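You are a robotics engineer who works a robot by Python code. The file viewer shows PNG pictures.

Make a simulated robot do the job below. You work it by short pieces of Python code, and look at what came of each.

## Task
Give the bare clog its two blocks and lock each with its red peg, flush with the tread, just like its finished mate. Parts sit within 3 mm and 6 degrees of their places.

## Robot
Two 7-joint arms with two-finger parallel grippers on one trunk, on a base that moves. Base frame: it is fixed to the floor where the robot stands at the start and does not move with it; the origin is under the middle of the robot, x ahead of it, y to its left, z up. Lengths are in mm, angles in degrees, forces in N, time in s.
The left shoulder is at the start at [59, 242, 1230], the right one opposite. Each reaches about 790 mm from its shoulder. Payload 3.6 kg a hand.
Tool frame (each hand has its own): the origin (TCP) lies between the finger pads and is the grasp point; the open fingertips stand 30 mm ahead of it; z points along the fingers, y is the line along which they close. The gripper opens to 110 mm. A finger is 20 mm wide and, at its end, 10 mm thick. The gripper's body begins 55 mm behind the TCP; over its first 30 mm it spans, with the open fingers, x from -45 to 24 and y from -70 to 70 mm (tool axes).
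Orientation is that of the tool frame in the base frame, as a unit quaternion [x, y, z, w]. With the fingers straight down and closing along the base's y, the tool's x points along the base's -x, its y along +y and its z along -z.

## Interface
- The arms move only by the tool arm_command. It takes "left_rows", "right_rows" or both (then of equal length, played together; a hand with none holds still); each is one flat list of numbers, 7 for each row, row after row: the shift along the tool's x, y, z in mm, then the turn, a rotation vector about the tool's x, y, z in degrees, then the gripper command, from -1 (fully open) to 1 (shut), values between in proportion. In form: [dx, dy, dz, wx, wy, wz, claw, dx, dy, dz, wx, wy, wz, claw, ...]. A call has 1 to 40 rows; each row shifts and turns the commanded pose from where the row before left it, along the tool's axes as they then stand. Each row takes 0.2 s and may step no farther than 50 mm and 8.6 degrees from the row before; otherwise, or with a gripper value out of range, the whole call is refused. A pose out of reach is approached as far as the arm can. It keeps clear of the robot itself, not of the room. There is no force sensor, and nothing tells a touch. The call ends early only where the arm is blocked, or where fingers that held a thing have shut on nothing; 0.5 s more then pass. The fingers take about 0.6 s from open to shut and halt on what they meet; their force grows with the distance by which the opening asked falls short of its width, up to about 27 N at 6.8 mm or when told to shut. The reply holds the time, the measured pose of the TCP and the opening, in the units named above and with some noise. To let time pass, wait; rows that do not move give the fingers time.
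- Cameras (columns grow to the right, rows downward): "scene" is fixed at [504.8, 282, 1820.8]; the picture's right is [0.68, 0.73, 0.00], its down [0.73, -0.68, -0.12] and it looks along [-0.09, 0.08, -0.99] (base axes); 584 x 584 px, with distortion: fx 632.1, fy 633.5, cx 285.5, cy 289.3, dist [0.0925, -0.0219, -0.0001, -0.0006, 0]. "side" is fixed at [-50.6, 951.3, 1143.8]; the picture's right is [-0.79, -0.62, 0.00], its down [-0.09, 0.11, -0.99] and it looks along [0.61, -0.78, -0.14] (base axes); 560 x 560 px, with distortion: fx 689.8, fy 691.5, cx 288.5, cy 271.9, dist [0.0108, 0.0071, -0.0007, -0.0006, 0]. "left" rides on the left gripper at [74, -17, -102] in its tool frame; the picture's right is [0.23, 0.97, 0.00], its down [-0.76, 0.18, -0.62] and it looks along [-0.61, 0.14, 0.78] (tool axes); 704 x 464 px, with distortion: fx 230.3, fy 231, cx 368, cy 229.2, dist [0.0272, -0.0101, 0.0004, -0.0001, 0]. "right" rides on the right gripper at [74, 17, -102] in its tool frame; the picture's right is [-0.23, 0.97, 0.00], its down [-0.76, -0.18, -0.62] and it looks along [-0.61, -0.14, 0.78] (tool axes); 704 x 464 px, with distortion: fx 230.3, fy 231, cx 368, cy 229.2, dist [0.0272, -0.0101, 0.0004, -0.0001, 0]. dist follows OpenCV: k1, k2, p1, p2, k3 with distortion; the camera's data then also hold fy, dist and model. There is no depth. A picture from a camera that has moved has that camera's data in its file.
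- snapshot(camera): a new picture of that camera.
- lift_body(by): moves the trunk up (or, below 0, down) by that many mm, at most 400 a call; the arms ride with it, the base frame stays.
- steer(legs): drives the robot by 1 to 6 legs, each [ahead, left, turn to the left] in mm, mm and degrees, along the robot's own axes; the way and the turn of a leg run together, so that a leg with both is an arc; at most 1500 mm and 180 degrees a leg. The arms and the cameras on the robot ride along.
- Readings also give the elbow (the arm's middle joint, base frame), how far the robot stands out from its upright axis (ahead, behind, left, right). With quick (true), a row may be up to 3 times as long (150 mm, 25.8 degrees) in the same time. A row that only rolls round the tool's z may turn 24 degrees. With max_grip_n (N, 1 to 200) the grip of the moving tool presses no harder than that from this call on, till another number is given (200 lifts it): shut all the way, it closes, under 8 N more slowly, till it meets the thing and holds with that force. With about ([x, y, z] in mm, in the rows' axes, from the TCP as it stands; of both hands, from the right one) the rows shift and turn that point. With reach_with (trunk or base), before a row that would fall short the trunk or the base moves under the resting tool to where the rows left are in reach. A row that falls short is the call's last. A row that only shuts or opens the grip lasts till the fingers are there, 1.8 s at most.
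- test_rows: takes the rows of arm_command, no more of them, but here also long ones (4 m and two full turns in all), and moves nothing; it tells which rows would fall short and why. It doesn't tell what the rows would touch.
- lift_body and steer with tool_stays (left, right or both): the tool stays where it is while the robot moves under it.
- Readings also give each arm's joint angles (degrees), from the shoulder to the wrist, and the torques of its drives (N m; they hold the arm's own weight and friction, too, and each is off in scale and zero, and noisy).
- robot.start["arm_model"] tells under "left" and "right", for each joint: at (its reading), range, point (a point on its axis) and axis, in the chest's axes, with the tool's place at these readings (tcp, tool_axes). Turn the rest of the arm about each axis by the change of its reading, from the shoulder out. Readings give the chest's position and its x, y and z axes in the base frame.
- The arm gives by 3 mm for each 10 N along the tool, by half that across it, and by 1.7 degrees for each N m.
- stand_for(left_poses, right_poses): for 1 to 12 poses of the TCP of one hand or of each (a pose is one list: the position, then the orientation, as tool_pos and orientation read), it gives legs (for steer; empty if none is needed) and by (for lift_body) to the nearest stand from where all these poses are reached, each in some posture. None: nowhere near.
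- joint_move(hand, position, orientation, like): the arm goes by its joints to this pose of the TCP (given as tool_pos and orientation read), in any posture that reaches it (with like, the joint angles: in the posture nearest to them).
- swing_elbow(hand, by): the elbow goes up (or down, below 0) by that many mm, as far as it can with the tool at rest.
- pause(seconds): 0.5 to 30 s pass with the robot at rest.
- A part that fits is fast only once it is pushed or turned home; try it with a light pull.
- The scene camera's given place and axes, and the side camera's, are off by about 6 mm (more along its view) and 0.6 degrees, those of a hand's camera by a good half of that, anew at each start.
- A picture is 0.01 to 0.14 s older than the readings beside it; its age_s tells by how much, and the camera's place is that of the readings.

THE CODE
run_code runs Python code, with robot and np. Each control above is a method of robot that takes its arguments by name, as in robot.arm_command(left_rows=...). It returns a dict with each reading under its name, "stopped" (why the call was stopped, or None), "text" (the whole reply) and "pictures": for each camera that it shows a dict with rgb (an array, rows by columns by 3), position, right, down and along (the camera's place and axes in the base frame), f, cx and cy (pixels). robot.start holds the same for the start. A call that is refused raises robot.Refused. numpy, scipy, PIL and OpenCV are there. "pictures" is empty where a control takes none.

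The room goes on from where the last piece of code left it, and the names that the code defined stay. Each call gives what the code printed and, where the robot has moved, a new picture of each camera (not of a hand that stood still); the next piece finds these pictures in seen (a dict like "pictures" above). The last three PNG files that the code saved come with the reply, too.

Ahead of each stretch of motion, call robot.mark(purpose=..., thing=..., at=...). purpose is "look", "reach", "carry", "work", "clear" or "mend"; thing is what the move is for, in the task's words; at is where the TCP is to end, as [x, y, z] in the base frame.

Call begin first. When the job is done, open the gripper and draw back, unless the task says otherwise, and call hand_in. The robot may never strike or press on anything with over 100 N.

Request:
begin()

```text
The code runs in /workdir/runs/start0.
t: 0.0
left_tool_pos: [344.4, 392.8, 1163.9]
left_orientation: [-0.001, 1.0, -0.001, 0.0]
left_finger_gap: 110.0
left_joint angles: [86.9, 81.7, -54.4, 121.4, 163.9, -148.6, 102.7]
left_joint torques: [7.03, 1.43, 5.46, -1.42, -0.01, 0.06, 0.02]
left_elbow: [130.4, 548.9, 1235.8]
right_tool_pos: [278.9, 52.5, 1117.7]
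right_orientation: [0.0, 1.0, -0.001, -0.001]
right_finger_gap: 110.2
right_joint angles: [113.8, 2.5, -88.4, 114.2, -105.0, 102.6, -100.8]
right_joint torques: [11.4, 2.25, 7.03, -2.01, 0.02, 0.0, 0.04]
right_elbow: [355.4, -223.3, 1324.9]
trunk travel left (down, up): [-345.0, 418.0]
robot x, y, heading: [-1.9, 0.7, 0.2]
stands out: [429.0, 272.0, 616.0, 300.0]
chest position: [39.4, 0.5, 1231.6]
chest axes: [[0.9939, 0.0, -0.1105], [0.0, 1.0, -0.0002], [0.1105, 0.0002, 0.9939]]
at 0 s; pictures: scene, right, left, side
```

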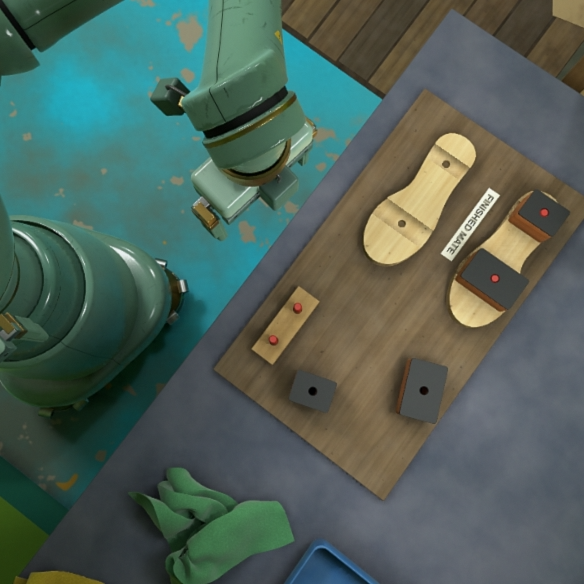

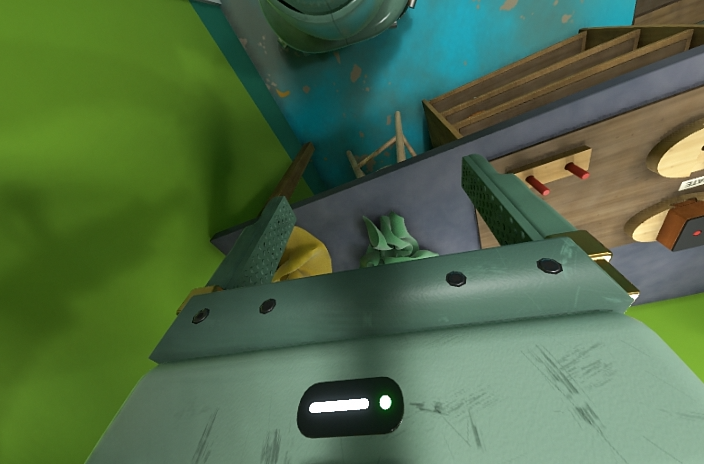

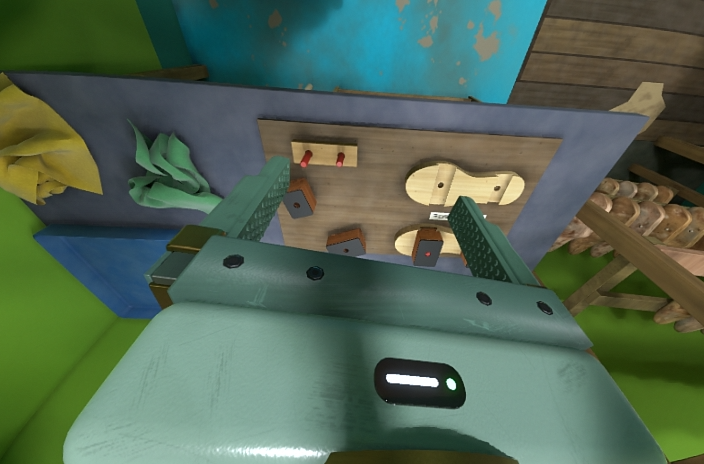

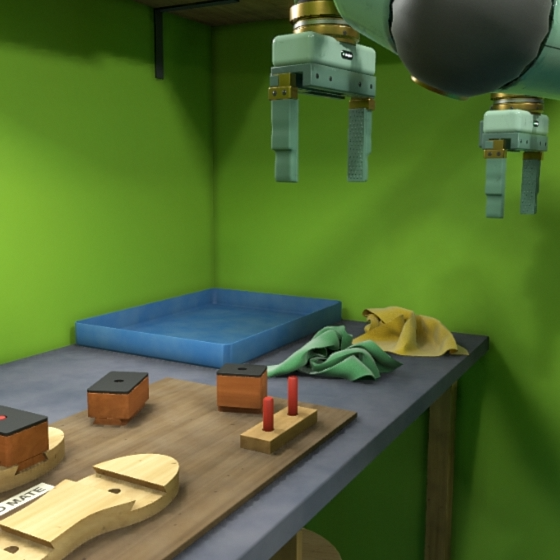

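```python
from PIL import Image
import cv2
S=robot.start
print(S.keys())
print(S['arm_model'])
P=S['pictures']
for k,v in P.items(): print(k,{a:(b if a!='rgb' else b.shape) for a,b in v.items()})
def crop(p,box,s,name):
    im=Image.fromarray(p['rgb']).crop(box); im=im.resize((im.width*s,im.height*s),Image.BICUBIC); im.save(name)
crop(P['scene'],(340,110,584,350),5,'a.png')
crop(P['scene'],(230,270,470,440),5,'b.png')
crop(P['side'],(0,340,340,560),4,'c.png')
```

```text
dict_keys(['stopped', 'text', 't', 'left_tool_pos', 'left_orientation', 'left_finger_gap', 'left_joint angles', 'left_joint torques', 'left_elbow', 'right_tool_pos', 'right_orientation', 'right_finger_gap', 'right_joint angles', 'right_joint torques', 'right_elbow', 'trunk travel left (down, up)', 'robot x, y, heading', 'stands out', 'chest position', 'chest axes', 'pictures', 'arm_model'])
{'left': {'at': [86.93, 81.72, -54.44, 121.43, 163.86, -148.58, 102.68], 'range': [[-66.0, 170.0], [-23.0, 147.0], [-147.0, 147.0], [2.0, 144.0], [-164.0, 164.0], [-164.0, 164.0], [-172.0, 172.0]], 'point': [[19.5, 173.4, 0.3], [19.5, 241.4, 0.3], [32.9, 334.1, -0.4], [88.6, 546.8, 13.6], [163.7, 512.8, 64.3], [288.5, 392.2, 155.0], [294.6, 392.2, 100.3]], 'axis': [[0.0, -1.0, -0.0002], [0.0531, -0.0002, 0.9986], [-0.1437, -0.9896, 0.0074], [0.5315, -0.0835, -0.8429], [-0.6374, 0.616, -0.4629], [-0.8952, 0.1891, 0.4036], [-0.1107, -0.0002, 0.9939]], 'slides': [False, False, False, False, False, False, False], 'tcp': [309.5, 392.2, -33.9], 'tool_axes': [[-0.9939, -0.0011, -0.1107], [-0.0011, 1.0, 0.0001], [0.1107, 0.0002, -0.9939]]}, 'right': {'at': [113.83, 2.52, -88.42, 114.17, -105.01, 102.56, -100.79], 'range': [[-66.0, 170.0], [-23.0, 147.0], [-147.0, 147.0], [2.0, 144.0], [-164.0, 164.0], [-164.0, 164.0], [-172.0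, 172.0]], 'point': [[19.5, -174.0, 0.2], [19.5, -242.0, 0.2], [105.0, -246.1, 38.0], [305.4, -226.6, 127.5], [298.0, -130.2, 127.2], [229.9, 51.8, 102.5], [236.0, 51.8, 47.8]], 'axis': [[0.0, -1.0, -0.0002], [0.4045, 0.0002, -0.9146], [0.9137, -0.044, 0.4041], [-0.4054, -0.0278, 0.9137], [-0.3477, 0.9291, -0.126], [-0.7901, 0.1625, -0.591], [0.1105, 0.0004, -0.9939]], 'slides': [False, False, False, False, False, False, False], 'tcp': [250.9, 51.8, -86.4], 'tool_axes': [[-0.9939, 0.0002, -0.1105], [0.0002, 1.0, 0.0004], [0.1105, 0.0004, -0.9939]]}}
scene {'position': array([ 504.8,  282. , 1820.8]), 'right': array([0.6819, 0.7314, 0.    ]), 'down': array([ 0.7259, -0.6768, -0.1229]), 'along': array([-0.0899,  0.0838, -0.9924]), 'f': 632.1, 'cx': 285.5, 'cy': 289.3, 'fy': 633.5, 'dist': array([ 0.0925, -0.0219, -0.0001, -0.0006,  0.    ]), 'model': 'radial', 'age_s': 0.089, 'rgb': (584, 584, 3)}
right {'position': array([ 205.8,   67.7, 1219.1]), 'right': array([ 0.227 ,  0.9739, -0.    ]), 'down': array([ 0.7622, -0.1777,  0.6225]), 'along': array([ 0.6063, -0.1413, -0.7826]), 'f': 230.3, 'cx': 368.0, 'cy': 229.2, 'fy': 231.0, 'dist': array([ 0.0272, -0.0101,  0.0004, -0.0001,  0.    ]), 'model': 'radial', 'age_s': 0.026, 'rgb': (464, 704, 3)}
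left {'position': array([ 271.7,  375.8, 1265.2]), 'right': array([-2.283e-01,  9.736e-01,  4.000e-04]), 'down': array([0.7611, 0.1782, 0.6236]), 'along': array([ 0.607 ,  0.1427, -0.7817]), 'f': 230.3, 'cx': 368.0, 'cy': 229.2, 'fy': 231.0, 'dist': array([ 0.0272, -0.0101,  0.0004, -0.0001,  0.    ]), 'model': 'radial', 'age_s': 0.04, 'rgb': (464, 704, 3)}
side {'position': array([ -50.6,  951.3, 1143.8]), 'right': array([-0.7872, -0.6167,  0.    ]), 'down': array([-0.0857,  0.1093, -0.9903]), 'along': array([ 0.6108, -0.7795, -0.1389]), 'f': 689.8, 'cx': 288.5, 'cy': 271.9, 'fy': 691.5, 'dist': array([ 0.0108,  0.0071, -0.0007, -0.0006,  0.    ]), 'model': 'radial', 'age_s': 0.037, 'rgb': (560, 560, 3)}
at 0 s; pictures: a.png, b.png, c.png
```

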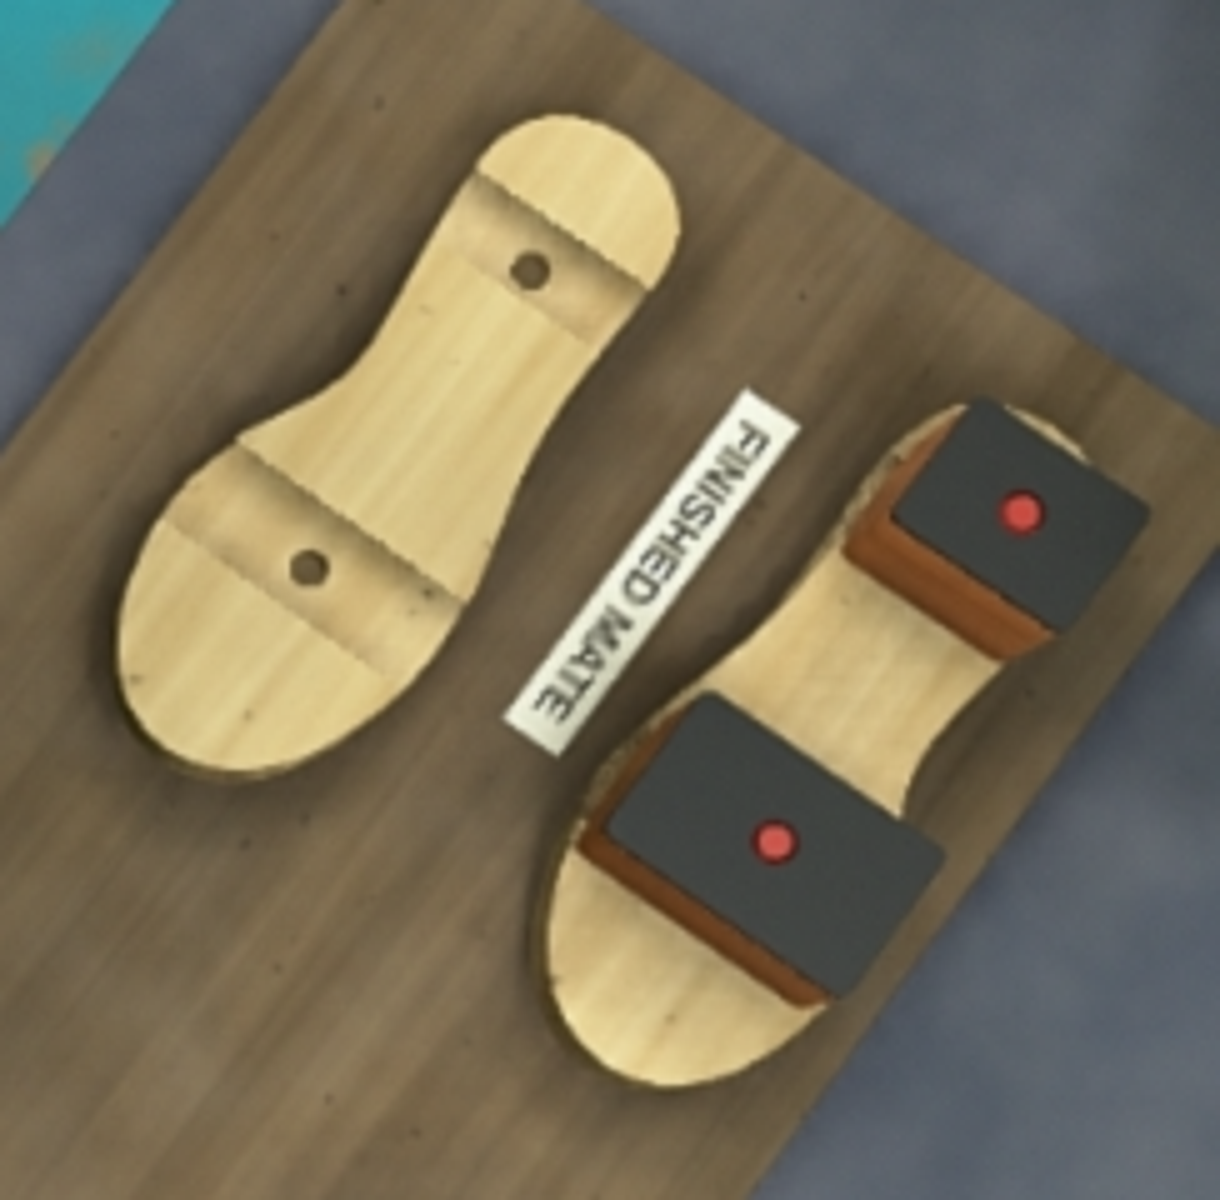

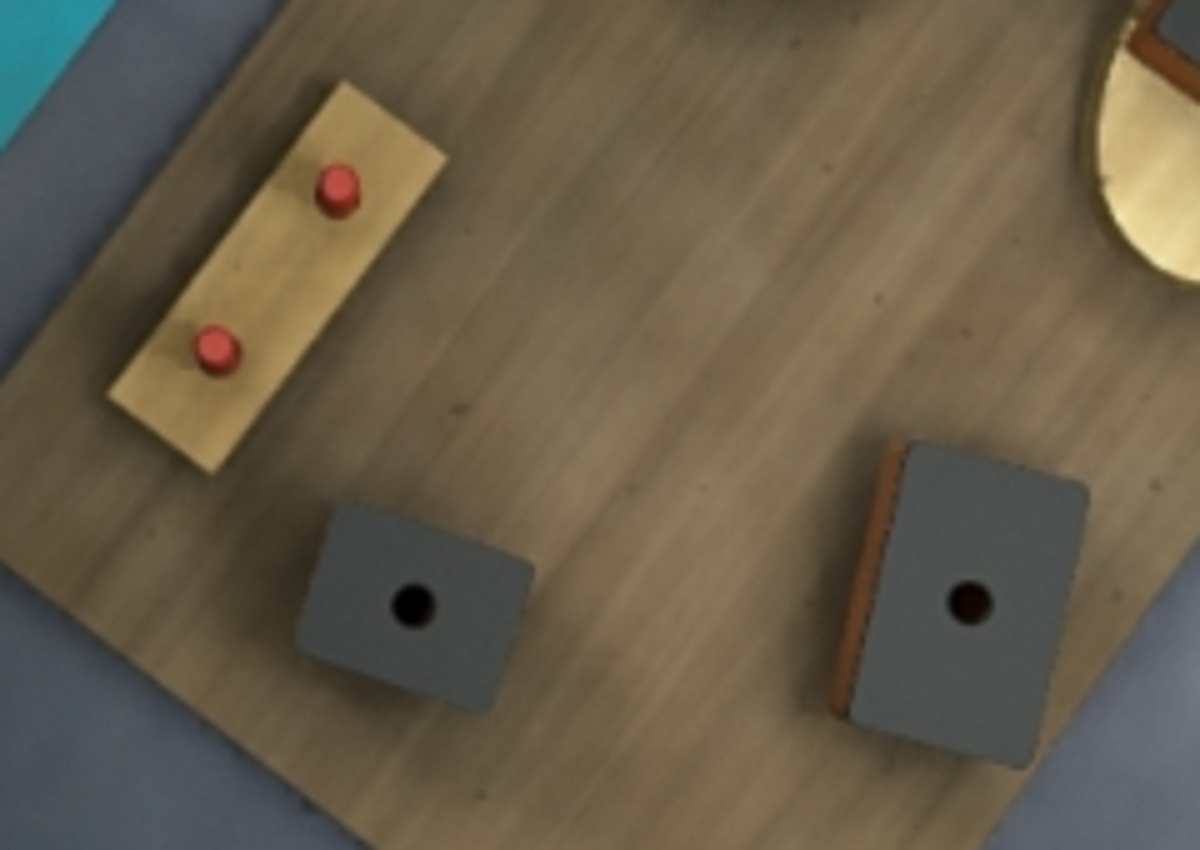

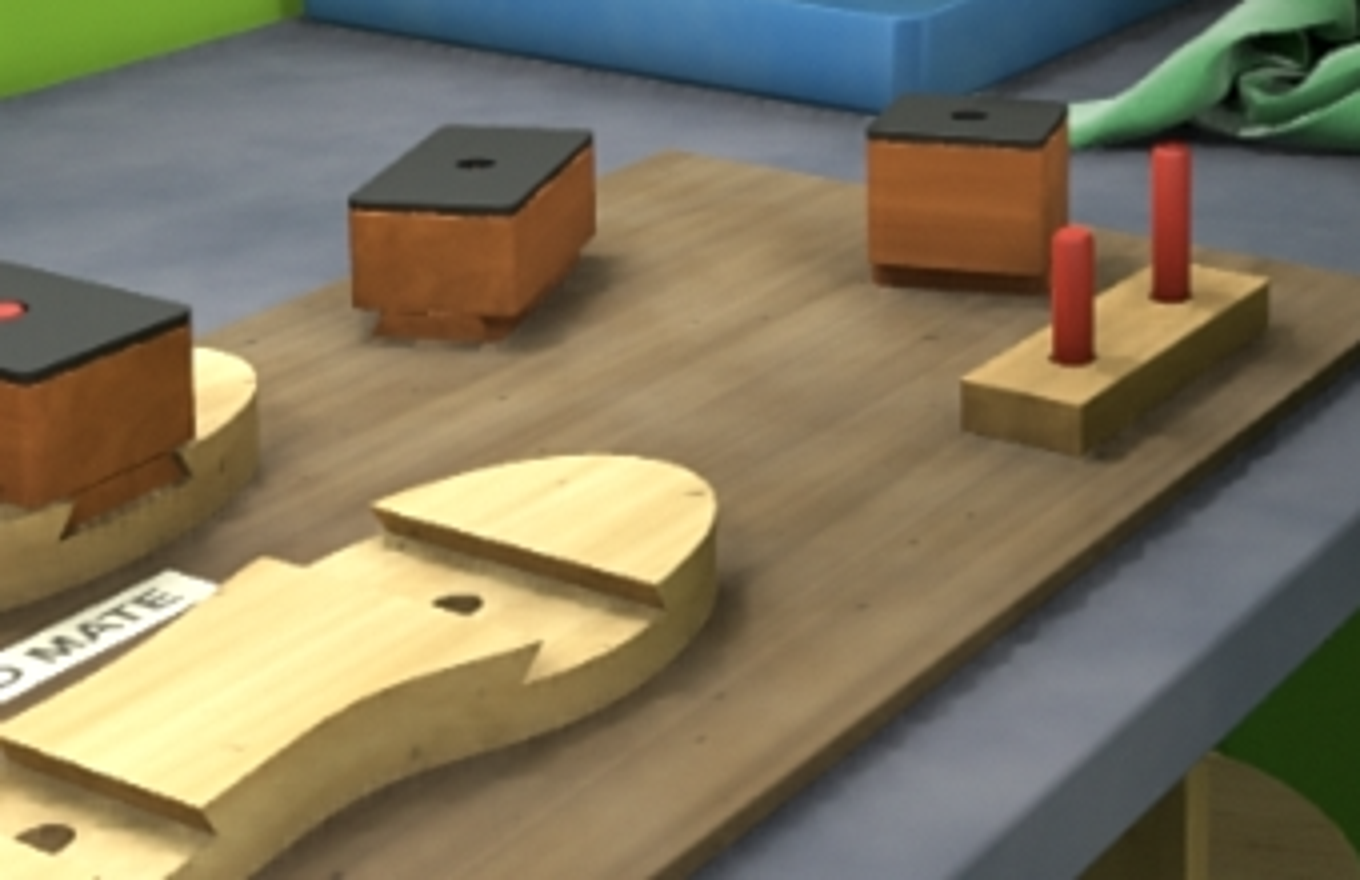

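```python
from scipy.spatial.transform import Rotation as Rot
from scipy.optimize import least_squares
def avg(cam,n=8):
    ps=[robot.snapshot(camera=cam) for i in range(n)]
    p=dict(ps[-1]['pictures'][cam])
    p['f32']=np.mean([q['pictures'][cam]['rgb'].astype(np.float32) for q in ps],0)
    p['rgb']=p['f32'].round().astype(np.uint8)
    for k in ['position','right','down','along']:
        p[k]=np.mean([q['pictures'][cam][k] for q in ps],0)
    return p,ps
A0={}
for c in ['scene','side','left','right']:
    A0[c],ps=avg(c)
print(ps[-1].keys(), ps[-1]['text'])
print([q['pictures']['right']['position'] for q in ps])
crop(A0['left'],(260,110,560,290),5,'a.png')
crop(A0['right'],(470,110,704,270),5,'b.png')
crop(A0['scene'],(355,125,485,275),8,'c.png')
```

```text
dict_keys(['stopped', 'text', 'taken', 'pictures']) taken
[array([ 205.8,   67.7, 1219.1]), array([ 205.8,   67.7, 1219.1]), array([ 205.8,   67.7, 1219.1]), array([ 205.8,   67.7, 1219.1]), array([ 205.8,   67.7, 1219.1]), array([ 205.8,   67.7, 1219.1]), array([ 205.8,   67.7, 1219.1]), array([ 205.8,   67.7, 1219.1])]
at 0 s; pictures: a.png, b.png, c.png
```

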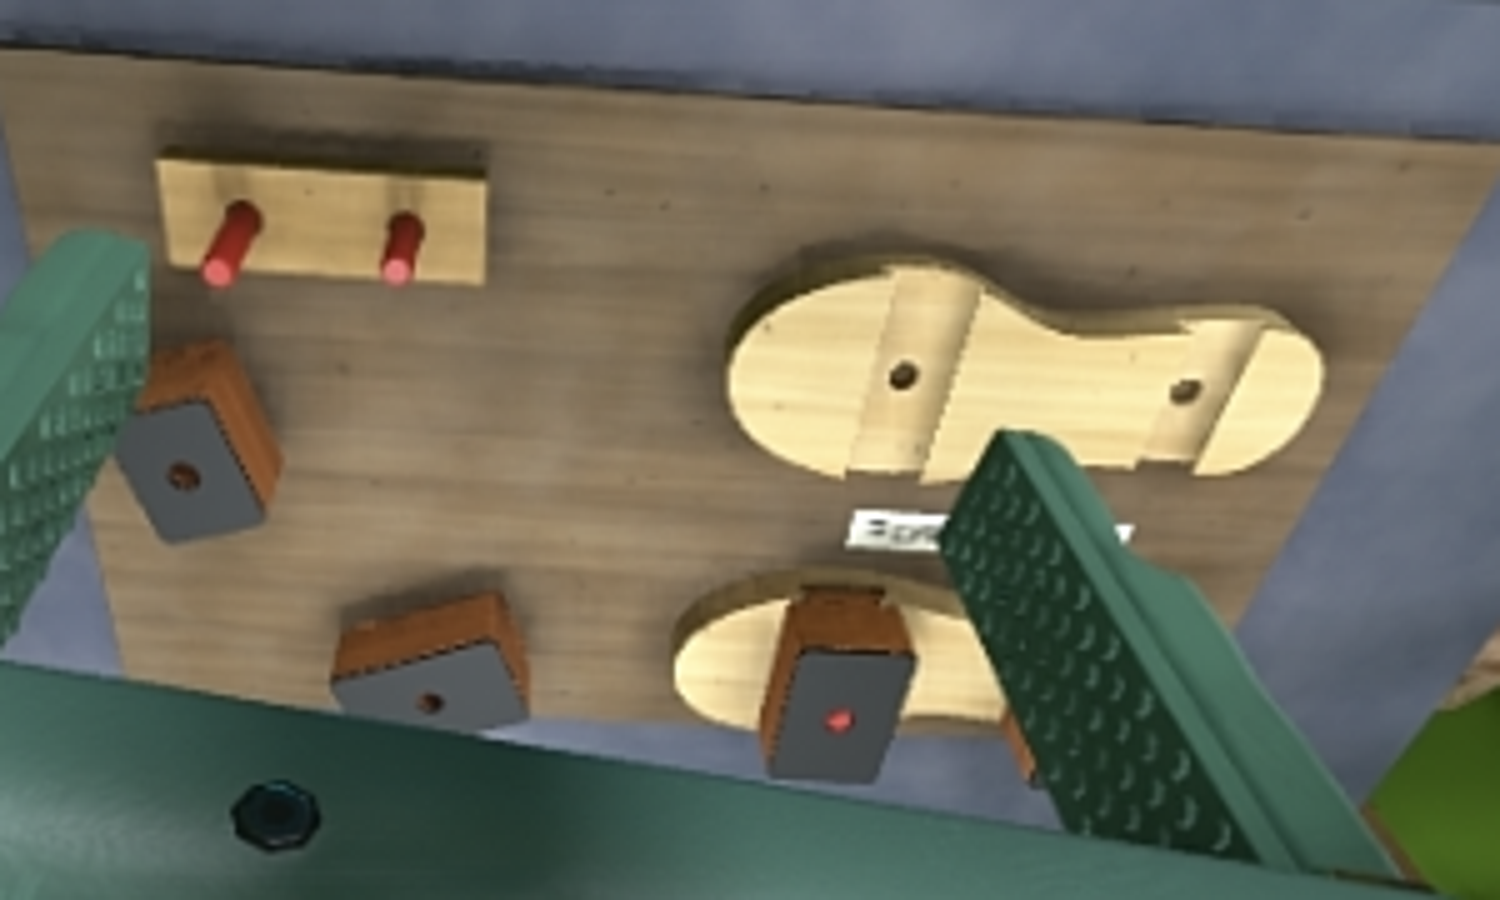

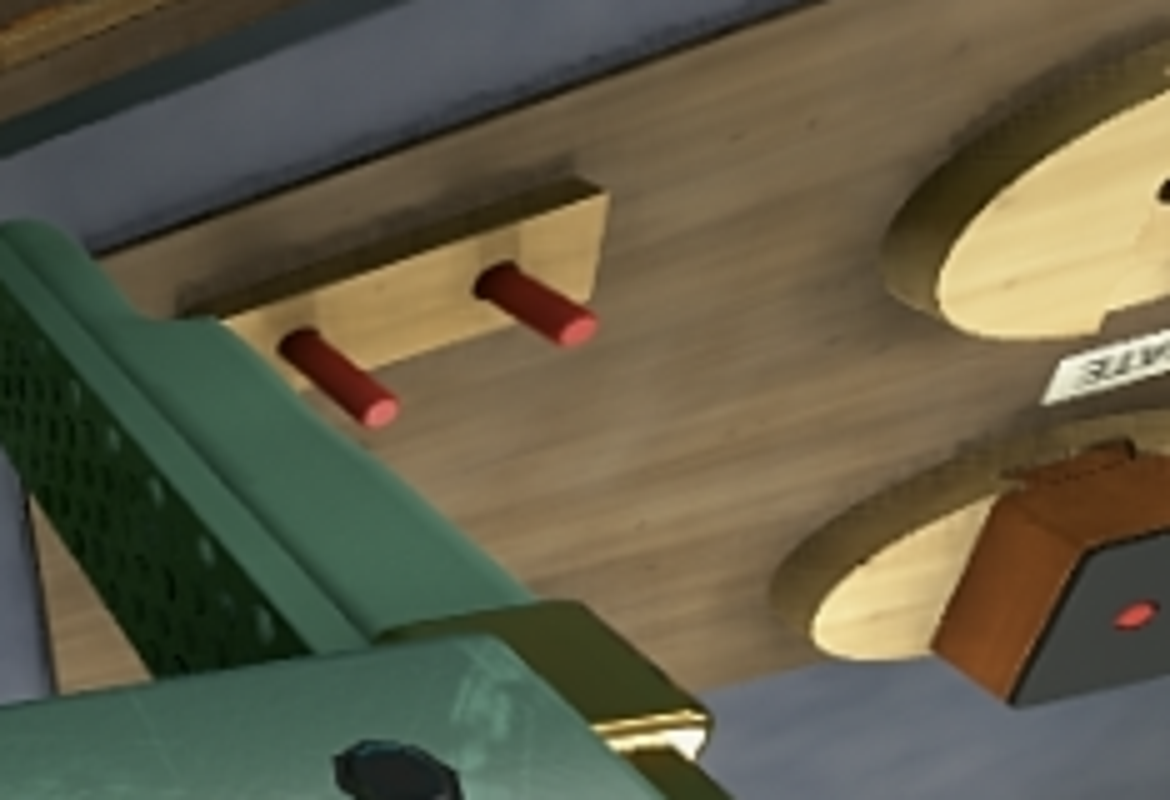

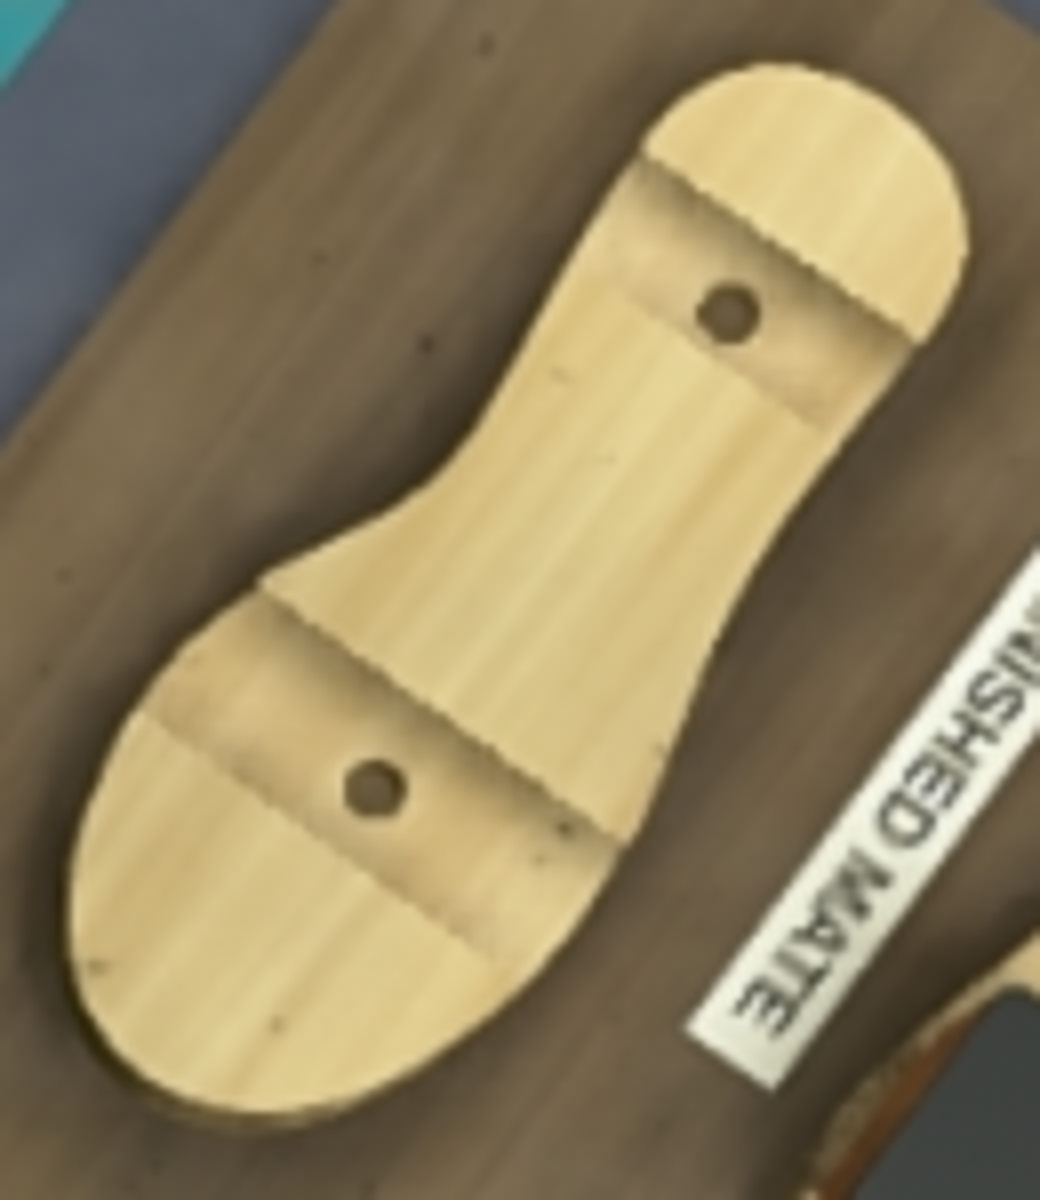

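```python
def camR(p):
    R=np.array([p['right'],p['down'],p['along']],float).T
    u,s,vt=np.linalg.svd(R); return u@vt
def Kof(p): return np.array([[p['f'],0,p['cx']],[0,p['fy'],p['cy']],[0,0,1.]])
def pose(p,d=None):
    R=camR(p); t=np.array(p['position'],float)
    if d is not None:
        t=t+R@d[:3]; R=R@Rot.from_rotvec(np.radians(d[3:6])).as_matrix()
    return R,t
def proj(p,X,d=None):
    R,t=pose(p,d); X=np.atleast_2d(X).astype(float)
    c=(X-t)@R; x=c[:,0]/c[:,2]; y=c[:,1]/c[:,2]
    k1,k2,p1,p2,k3=p['dist']; r2=x*x+y*y; g=1+k1*r2+k2*r2*r2+k3*r2**3
    xd=x*g+2*p1*x*y+p2*(r2+2*x*x); yd=y*g+p1*(r2+2*y*y)+2*p2*x*y
    return np.stack([p['f']*xd+p['cx'],p['fy']*yd+p['cy']],1)
def ray(p,uv,d=None):
    R,t=pose(p,d)
    n=cv2.undistortPoints(np.array(uv,float).reshape(-1,1,2),Kof(p),np.array(p['dist'],float)).reshape(-1,2)
    v=np.c_[n,np.ones(len(n))]@R.T
    return t,v/np.linalg.norm(v,axis=1)[:,None]
def onz(p,uv,z,d=None):
    t,v=ray(p,uv,d); return np.squeeze(t+v*((z-t[2])/v[:,2])[:,None])
def px(box,s,dic): return {k:np.array([box[0]+u/s-.5,box[1]+v/s-.5]) for k,(u,v) in dic.items()}
O={}
O['scene']={**px((230,270),5,dict(pA=(339,183),pB=(215,345),r1=(344,79),r2=(448,157),r3=(213,474),r4=(107,396),hH=(413,605),hF=(970,603))),
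 **px((355,125),8,dict(cF=(376,788),cH=(729,314),f1n=(137,709),f2n=(257,581),f2f=(630,846),h2n=(641,151),h2f=(922,346))),
 **px((340,110),5,dict(mF=(775,842),mH=(1022,512),l1=(503,717),l2=(556,757)))}
O['side']=px((0,340),4,dict(pA=(1073,232),pB=(1171,148),r2=(962,379),r1=(1083,404),r4=(1269,279),hH=(968,116),hF=(476,163),cF=(458,603),cH=(46,837),f1f=(373,507),f1n=(657,586),f2f=(268,559),f2n=(541,641),h1n=(203,809),mF=(6,310),l2=(172,571)))
O['left']=px((260,110),5,dict(pB=(218,271),pA=(397,270),r4=(157,159),r1=(487,181),r2=(484,285),r3=(170,265),hH=(183,476),hF=(430,703),cF=(903,375),cH=(1185,391),mF=(840,720),l1=(853,510),l2=(846,547),f2f=(921,483),h2f=(1194,475),f1f=(844,479)))
O['right']=px((470,110),5,dict(pA=(578,331),pB=(380,412),r1=(609,193),r2=(592,298),mF=(1136,615),l1=(1060,357),l2=(1042,404)))
names=sorted({k for c in O for k in O[c] if sum(k in O[e] for e in O)>=2})
cams=list(O)
sig={'scene':[4,4,7,.4,.4,.4],'side':[4,4,7,.4,.4,.4],'left':[2,2,3,.25,.25,.25],'right':[2,2,3,.25,.25,.25]}
def res(x):
    D=x[:24].reshape(4,6); X=x[24:].reshape(-1,3); r=[]
    for i,c in enumerate(cams):
        r+=list(D[i]/sig[c])
        for j,n in enumerate(names):
            if n in O[c]: r+=list((proj(A0[c],X[j],D[i])[0]-O[c][n])/.4)
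    return np.array(r)
x0=np.r_[np.zeros(24),np.tile([500,400,900.],len(names))]
s=least_squares(res,x0); print(s.cost)
D0=dict(zip(cams,s.x[:24].reshape(4,6))); X0=dict(zip(names,s.x[24:].reshape(-1,3)))
np.set_printoptions(precision=2,suppress=True,linewidth=160)
for c in D0: print(c,D0[c])
for n in names: print(n,X0[n],{c:(proj(A0[c],X0[n],D0[c])[0]-O[c][n]).round(1).tolist() for c in cams if n in O[c]})
```

```text
21.248068841243438
scene [ 1.43  0.19 15.6   0.51 -0.11  0.55]
side [ 1.04  4.1  -9.57 -0.29 -0.21 -0.17]
left [-1.02  1.52 -3.31 -0.21  0.05 -0.02]
right [ 0.06  0.13  0.   -0.16 -0.05  0.01]
cF [458.53 572.54 839.79] {'scene': [-0.1, 0.1], 'side': [0.1, 0.1], 'left': [0.2, 0.4]}
cH [438.95 688.72 840.15] {'scene': [0.2, -0.0], 'side': [0.2, 0.1], 'left': [0.1, 0.4]}
f1f [504.78 563.11 848.05] {'side': [-0.2, -0.2], 'left': [-0.2, -0.6]}
f1n [415.92 547.95 847.59] {'scene': [-0.1, -0.0], 'side': [-0.1, -0.0]}
f2f [500.01 596.72 847.93] {'scene': [-0.5, -0.0], 'side': [-0.4, -0.1], 'left': [-0.2, -0.3]}
f2n [414.57 583.03 847.96] {'scene': [0.6, -0.0], 'side': [0.3, 0.0]}
h2f [469.41 706.5  850.33] {'scene': [0.0, -0.2], 'left': [-0.3, 0.0]}
hF [657.15 411.16 870.79] {'scene': [-0.1, 0.1], 'side': [0.0, 0.0], 'left': [0.2, 0.1]}
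hH [546.81 293.5  880.06] {'scene': [0.2, 0.2], 'side': [0.3, -0.1], 'left': [0.3, -0.1]}
l1 [533.22 586.21 825.64] {'scene': [-0.2, 0.2], 'left': [0.6, -0.0], 'right': [-0.1, 0.2]}
l2 [553.33 589.4  826.54] {'scene': [0.1, -0.2], 'side': [-0.0, -0.0], 'left': [-0.0, -0.1], 'right': [-0.1, 0.1]}
mF [611.66 598.05 884.81] {'scene': [-0.3, 0.3], 'side': [-0.1, 0.1], 'left': [0.1, 0.5], 'right': [0.2, -0.1]}
pA [443.41 362.48 879.45] {'scene': [0.1, -0.1], 'side': [0.1, 0.1], 'left': [-0.2, 0.1], 'right': [0.1, -0.0]}
pB [453.51 303.08 888.82] {'scene': [0.1, 0.1], 'side': [0.0, 0.1], 'left': [-0.2, -0.1], 'right': [0.1, -0.0]}
r1 [418.55 388.49 841.5 ] {'scene': [-0.2, 0.0], 'side': [-0.3, -0.1], 'left': [-0.1, -0.1], 'right': [0.0, -0.2]}
r2 [457.8  395.57 841.42] {'scene': [0.0, -0.3], 'side': [-0.1, -0.1], 'left': [0.0, -0.2], 'right': [-0.2, 0.1]}
r3 [478.37 276.71 841.33] {'scene': [-0.1, 0.0], 'left': [0.1, 0.1]}
r4 [439.26 270.06 840.53] {'scene': [0.2, -0.2], 'side': [0.1, 0.1], 'left': [-0.3, 0.0]}
at 0 s; pictures: none, as the robot has not moved
```

```python
from PIL import ImageDraw
def ortho(p,d,c,ang,z,W,H,s,name=None,grid=10,gain=None):
    # picture: right = v axis (ang+90), down = u axis (ang)
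    a=np.radians(ang); u=np.array([np.cos(a),np.sin(a),0]); v=np.array([-np.sin(a),np.cos(a),0])
    return plane(p,d,np.array([c[0],c[1],z]),v,u,W,H,s,name,grid,gain)
def plane(p,d,c,er,ed,W,H,s,name=None,grid=10,gain=None):
    jj,ii=np.meshgrid(np.arange(int(W*s)),np.arange(int(H*s)))
    X=np.array(c)+((jj.ravel()/s-W/2)[:,None])*er+((ii.ravel()/s-H/2)[:,None])*ed
    uv=proj(p,X,d).astype(np.float32).reshape(ii.shape+(2,))
    src=p['f32'] if 'f32' in p else p['rgb'].astype(np.float32)
    im=cv2.remap(src,uv[...,0],uv[...,1],cv2.INTER_CUBIC)
    if gain: im=(im-gain[0])*255/(gain[1]-gain[0])
    im=Image.fromarray(np.clip(im,0,255).astype(np.uint8)); dr=ImageDraw.Draw(im)
    if grid:
        for a in range(-int(W/2//grid)*grid,int(W/2)+1,grid):
            for b in range(-int(H/2//grid)*grid,int(H/2)+1,grid):
                x,y=(a+W/2)*s,(b+H/2)*s; k=6 if a==0 and b==0 else 2
                dr.line([x-k,y,x+k,y],fill=(0,90,255)); dr.line([x,y-k,x,y+k],fill=(0,90,255))
            dr.text(((a+W/2)*s,0),str(a),fill=(255,255,255))
        for b in range(-int(H/2//grid)*grid,int(H/2)+1,grid): dr.text((0,(b+H/2)*s),str(b),fill=(255,255,255))
    if name: im.save(name)
    return im
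def hcat(ims,name):
    o=Image.new('RGB',(sum(i.width for i in ims),max(i.height for i in ims))); x=0
    for i in ims: o.paste(i,(x,0)); x+=i.width
    o.save(name)
cc=(X0['cF']+X0['cH'])/2
ortho(A0['scene'],D0['scene'],cc,9.5,848,260,120,6,'a.png',gain=(60,240))
hcat([ortho(A0['scene'],D0['scene'],X0['hF'],0,871,120,120,6),ortho(A0['scene'],D0['scene'],X0['hH'],0,880,120,120,6)],'b.png')
mH=onz(A0['scene'],O['scene']['mH'],894,D0['scene']);print(mH, np.linalg.norm((mH-X0['mF'])[:2]),np.linalg.norm(X0['cF']-X0['cH']))
hcat([ortho(A0['scene'],D0['scene'],X0['mF'],9.5,885,120,120,6),ortho(A0['scene'],D0['scene'],mH,9.5,894,120,120,6)],'c.png')
```

```text
[591.57 715.92 894.  ] 119.57189452248824 117.81761502610874
at 0 s; pictures: a.png, b.png, c.png
```

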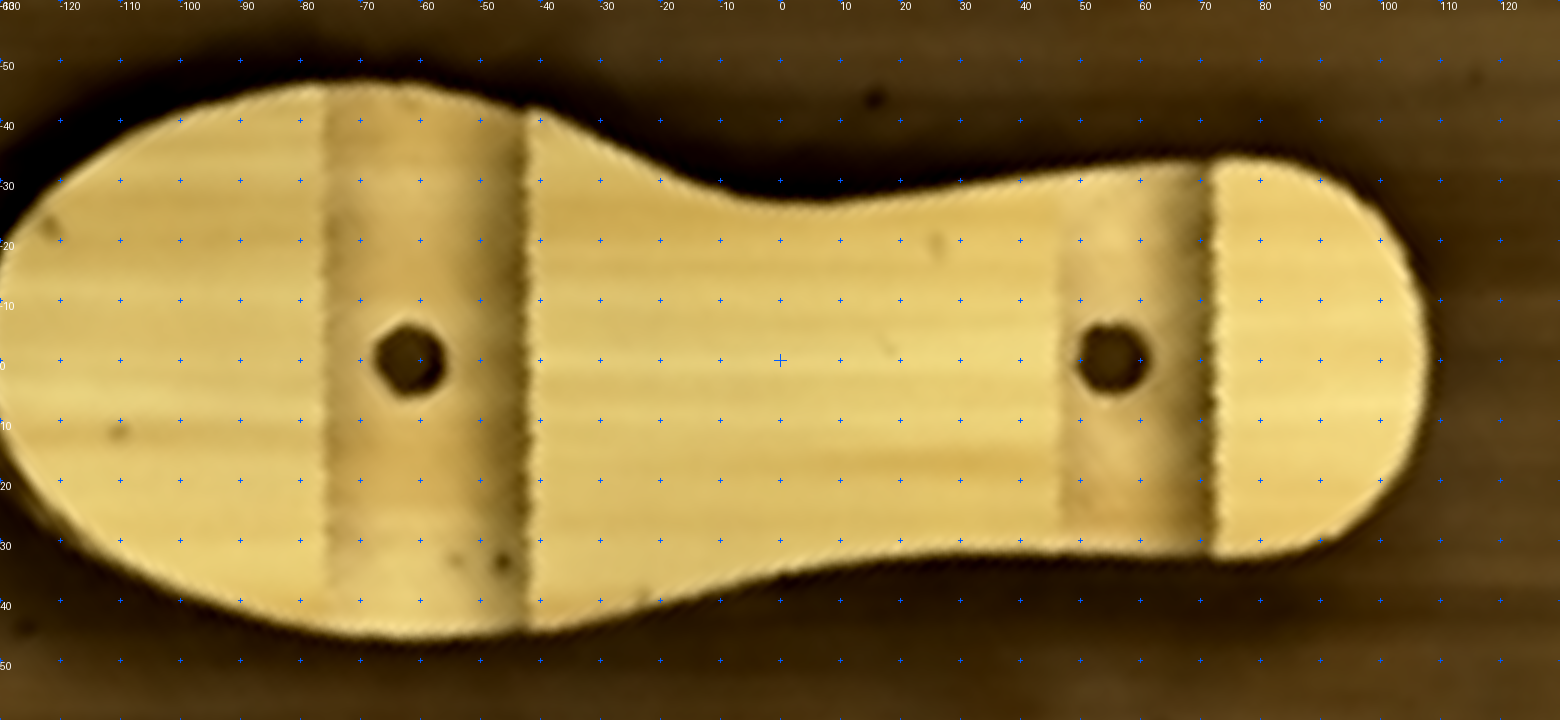

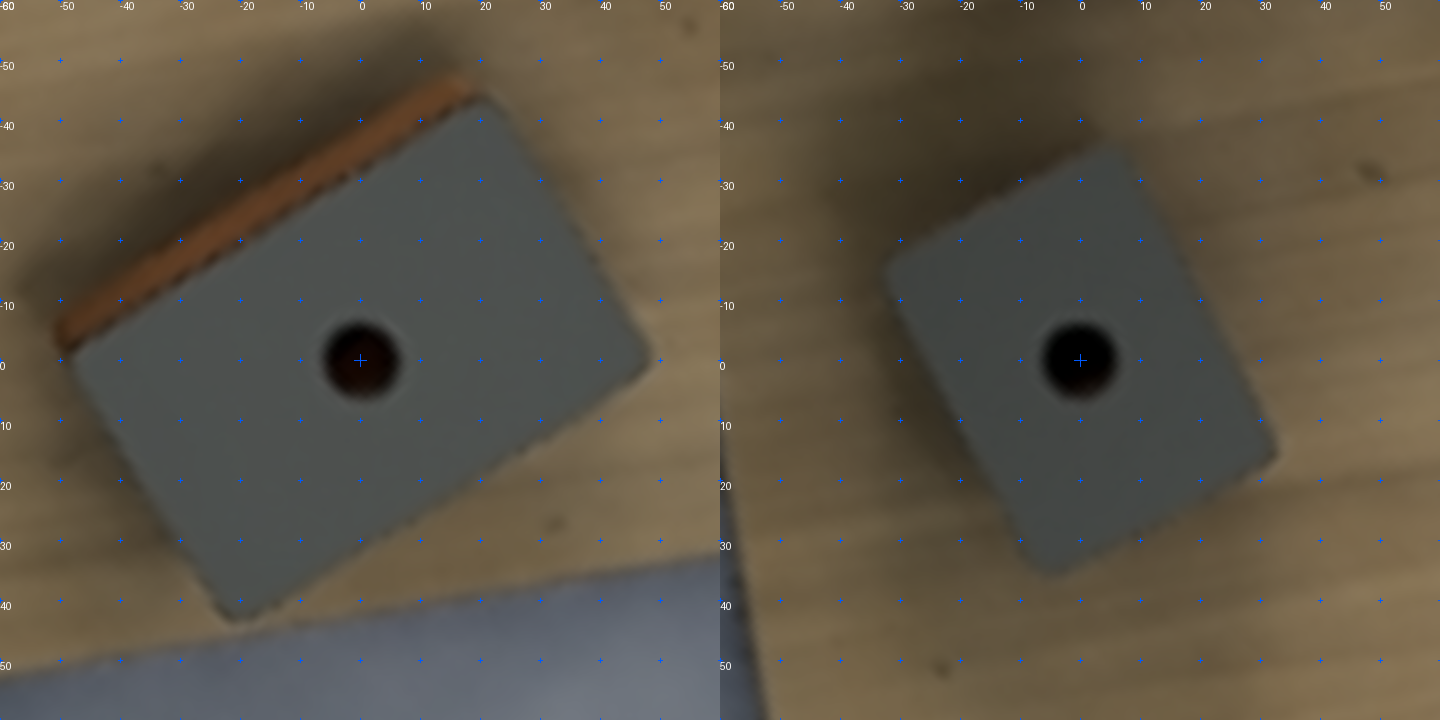

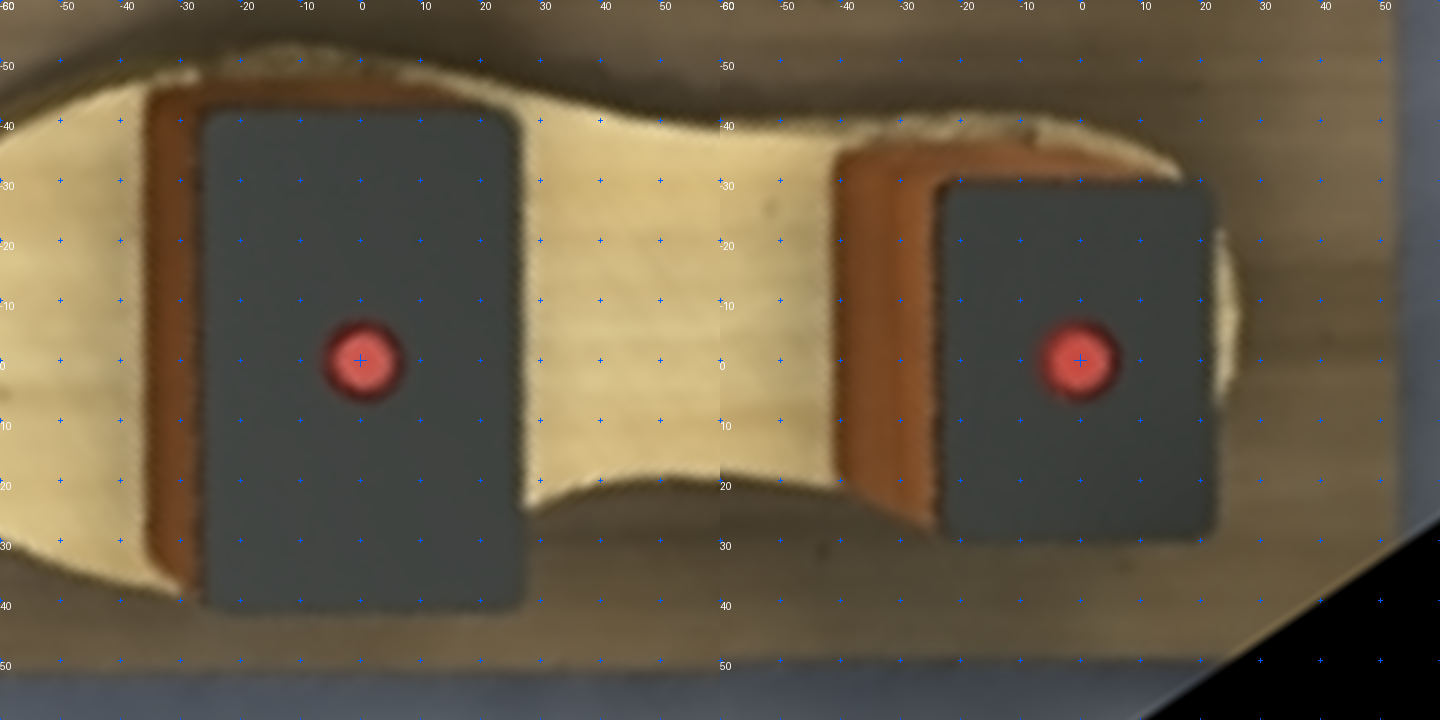

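```python
def cropg(p,box,s,name=None,gain=None,gamma=1):
    src=p['f32'] if 'f32' in p else p['rgb'].astype(np.float32)
    a=src[box[1]:box[3],box[0]:box[2]]
    a=cv2.resize(a,None,fx=s,fy=s,interpolation=cv2.INTER_CUBIC)
    if gain: a=(a-gain[0])*255/(gain[1]-gain[0])
    a=255*(np.clip(a,0,255)/255)**gamma
    im=Image.fromarray(a.astype(np.uint8))
    if name: im.save(name)
    return im
hcat([cropg(A0['side'],(80,365,155,435),10,gain=(0,170)),cropg(A0['side'],(205,355,280,425),10,gain=(0,170))],'a.png')
def uv(a): a=np.radians(a); return np.array([np.cos(a),np.sin(a),0]),np.array([-np.sin(a),np.cos(a),0])
Z=np.array([0,0,1.])
u,v=uv(9.5)
uF,vF=uv(122)
i1=plane(A0['side'],D0['side'],np.r_[(X0['hF']+42*uF)[:2],826],vF,-Z,70,40,10,gain=(0,170),grid=5)
i2=plane(A0['side'],D0['side'],np.r_[(X0['cF']-45*u)[:2],840],-v,-Z,70,40,10,grid=5)
hcat([i1,i2],'b.png')
hcat([plane(A0['side'],D0['side'],np.r_[(X0['mF']-43*u)[:2],840],-v,-Z,70,40,10,grid=5,gain=(0,170)),cropg(A0['side'],(0,430,70,490),10,gain=(0,170))],'c.png')
```

```text
at 0 s; pictures: a.png, b.png, c.png
```

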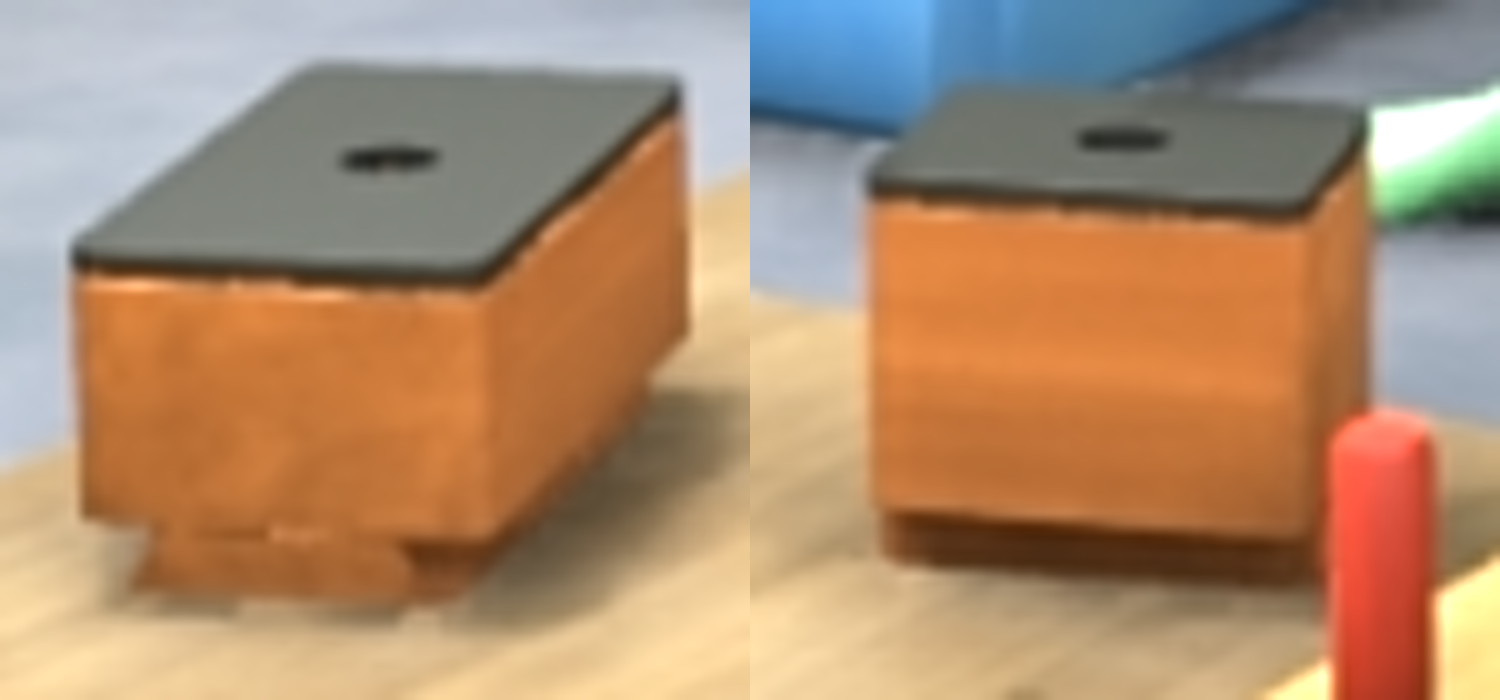

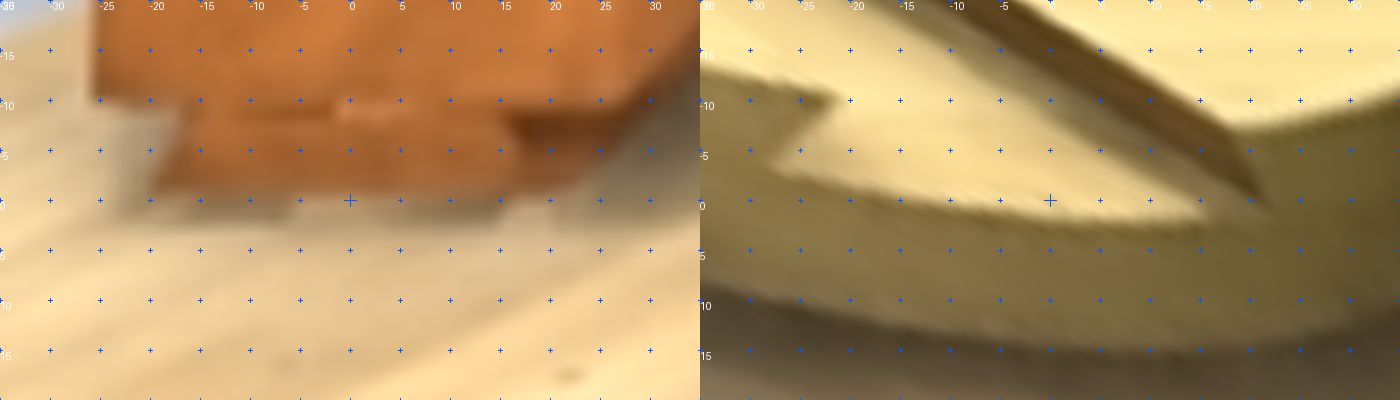

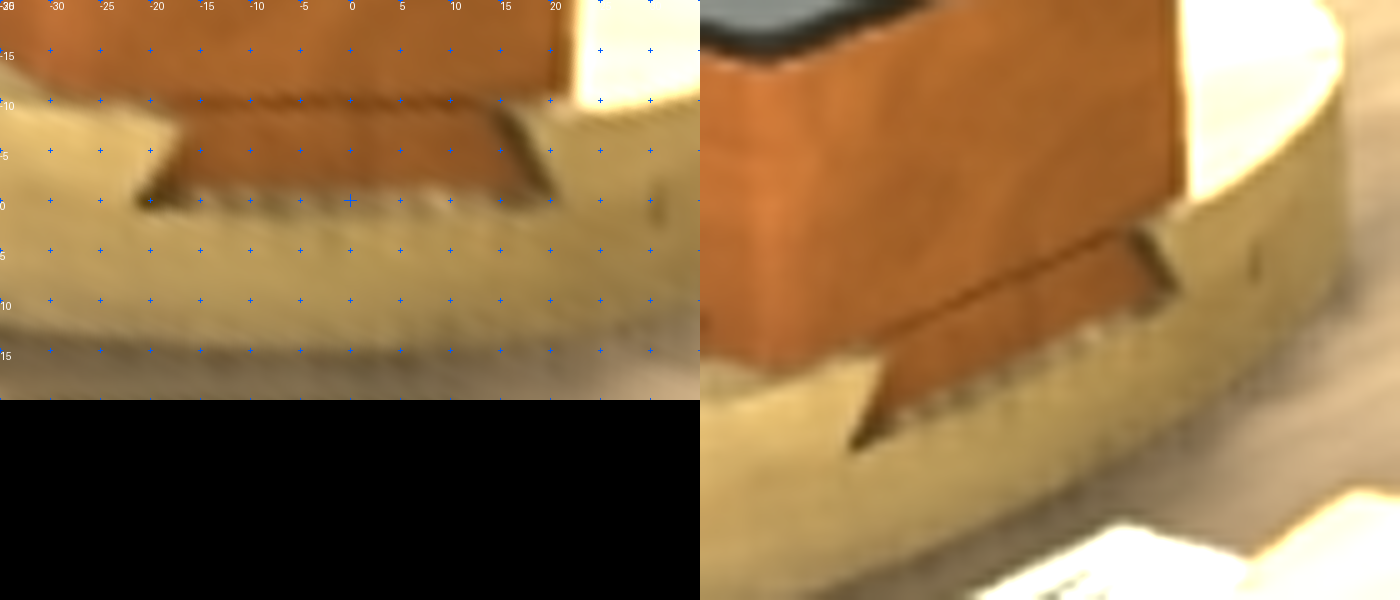

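```python
print('table edge',onz(A0['scene'],[(380,100),(40,570),(451,10)],818,D0['scene']))
print('base',onz(A0['scene'],[(187,290),(60,415),(140,345)],60,D0['scene']))
print('shelf', onz(A0['right'],[(424,101),(582,30)],0,D0['right']), onz(A0['left'],[(336,89),(472,97)],0,D0['left']))
def Rtool(psi): return Rot.from_euler('z',psi,degrees=True)*Rot.from_quat([0,1,0,0])
def PQ(p,psi): return list(map(float,p))+list(Rtool(psi).as_quat())
cF,cH=X0['cF'],X0['cH']
for off,pf in [(0,-58),(180,122)]:
    L=[PQ([657,411,875],pf),PQ([657,411,950],pf),PQ([547,293,885],27.5+off),PQ(np.r_[(cF-100*u)[:2],890],9.5+off),PQ(np.r_[cF[:2],890],9.5+off),PQ(np.r_[(cH-75*u)[:2],895],9.5+off),PQ(np.r_[cH[:2],895],9.5+off),PQ(np.r_[cH[:2],990],9.5+off),PQ([443,362,890],9.5+off),PQ([453,303,900],9.5+off)]
    print(robot.stand_for(left_poses=L))
```

```text
table edge [[ 288.75  696.58  818.  ]
 [ 459.31 -168.05  818.  ]
 [ 260.59  884.93  818.  ]]
base [[ 145.49  240.15   60.  ]
 [ 162.45 -231.07   60.  ]
 [ 169.48   45.27   60.  ]]
shelf [[470.82 273.66   0.  ]
 [364.99 902.36   0.  ]] [[473.4  268.17   0.  ]
 [357.9  909.8    0.  ]]
{'stopped': None, 'text': 'legs: [[150.0, 75.0, 0.0]]\nby: 0.0', 'legs': [[150.0, 75.0, 0.0]], 'by': 0.0, 'pictures': {}}
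{'stopped': None, 'text': 'legs: [[150.0, 75.0, 0.0]]\nby: 0.0', 'legs': [[150.0, 75.0, 0.0]], 'by': 0.0, 'pictures': {}}
at 0 s; pictures: scene, side
```

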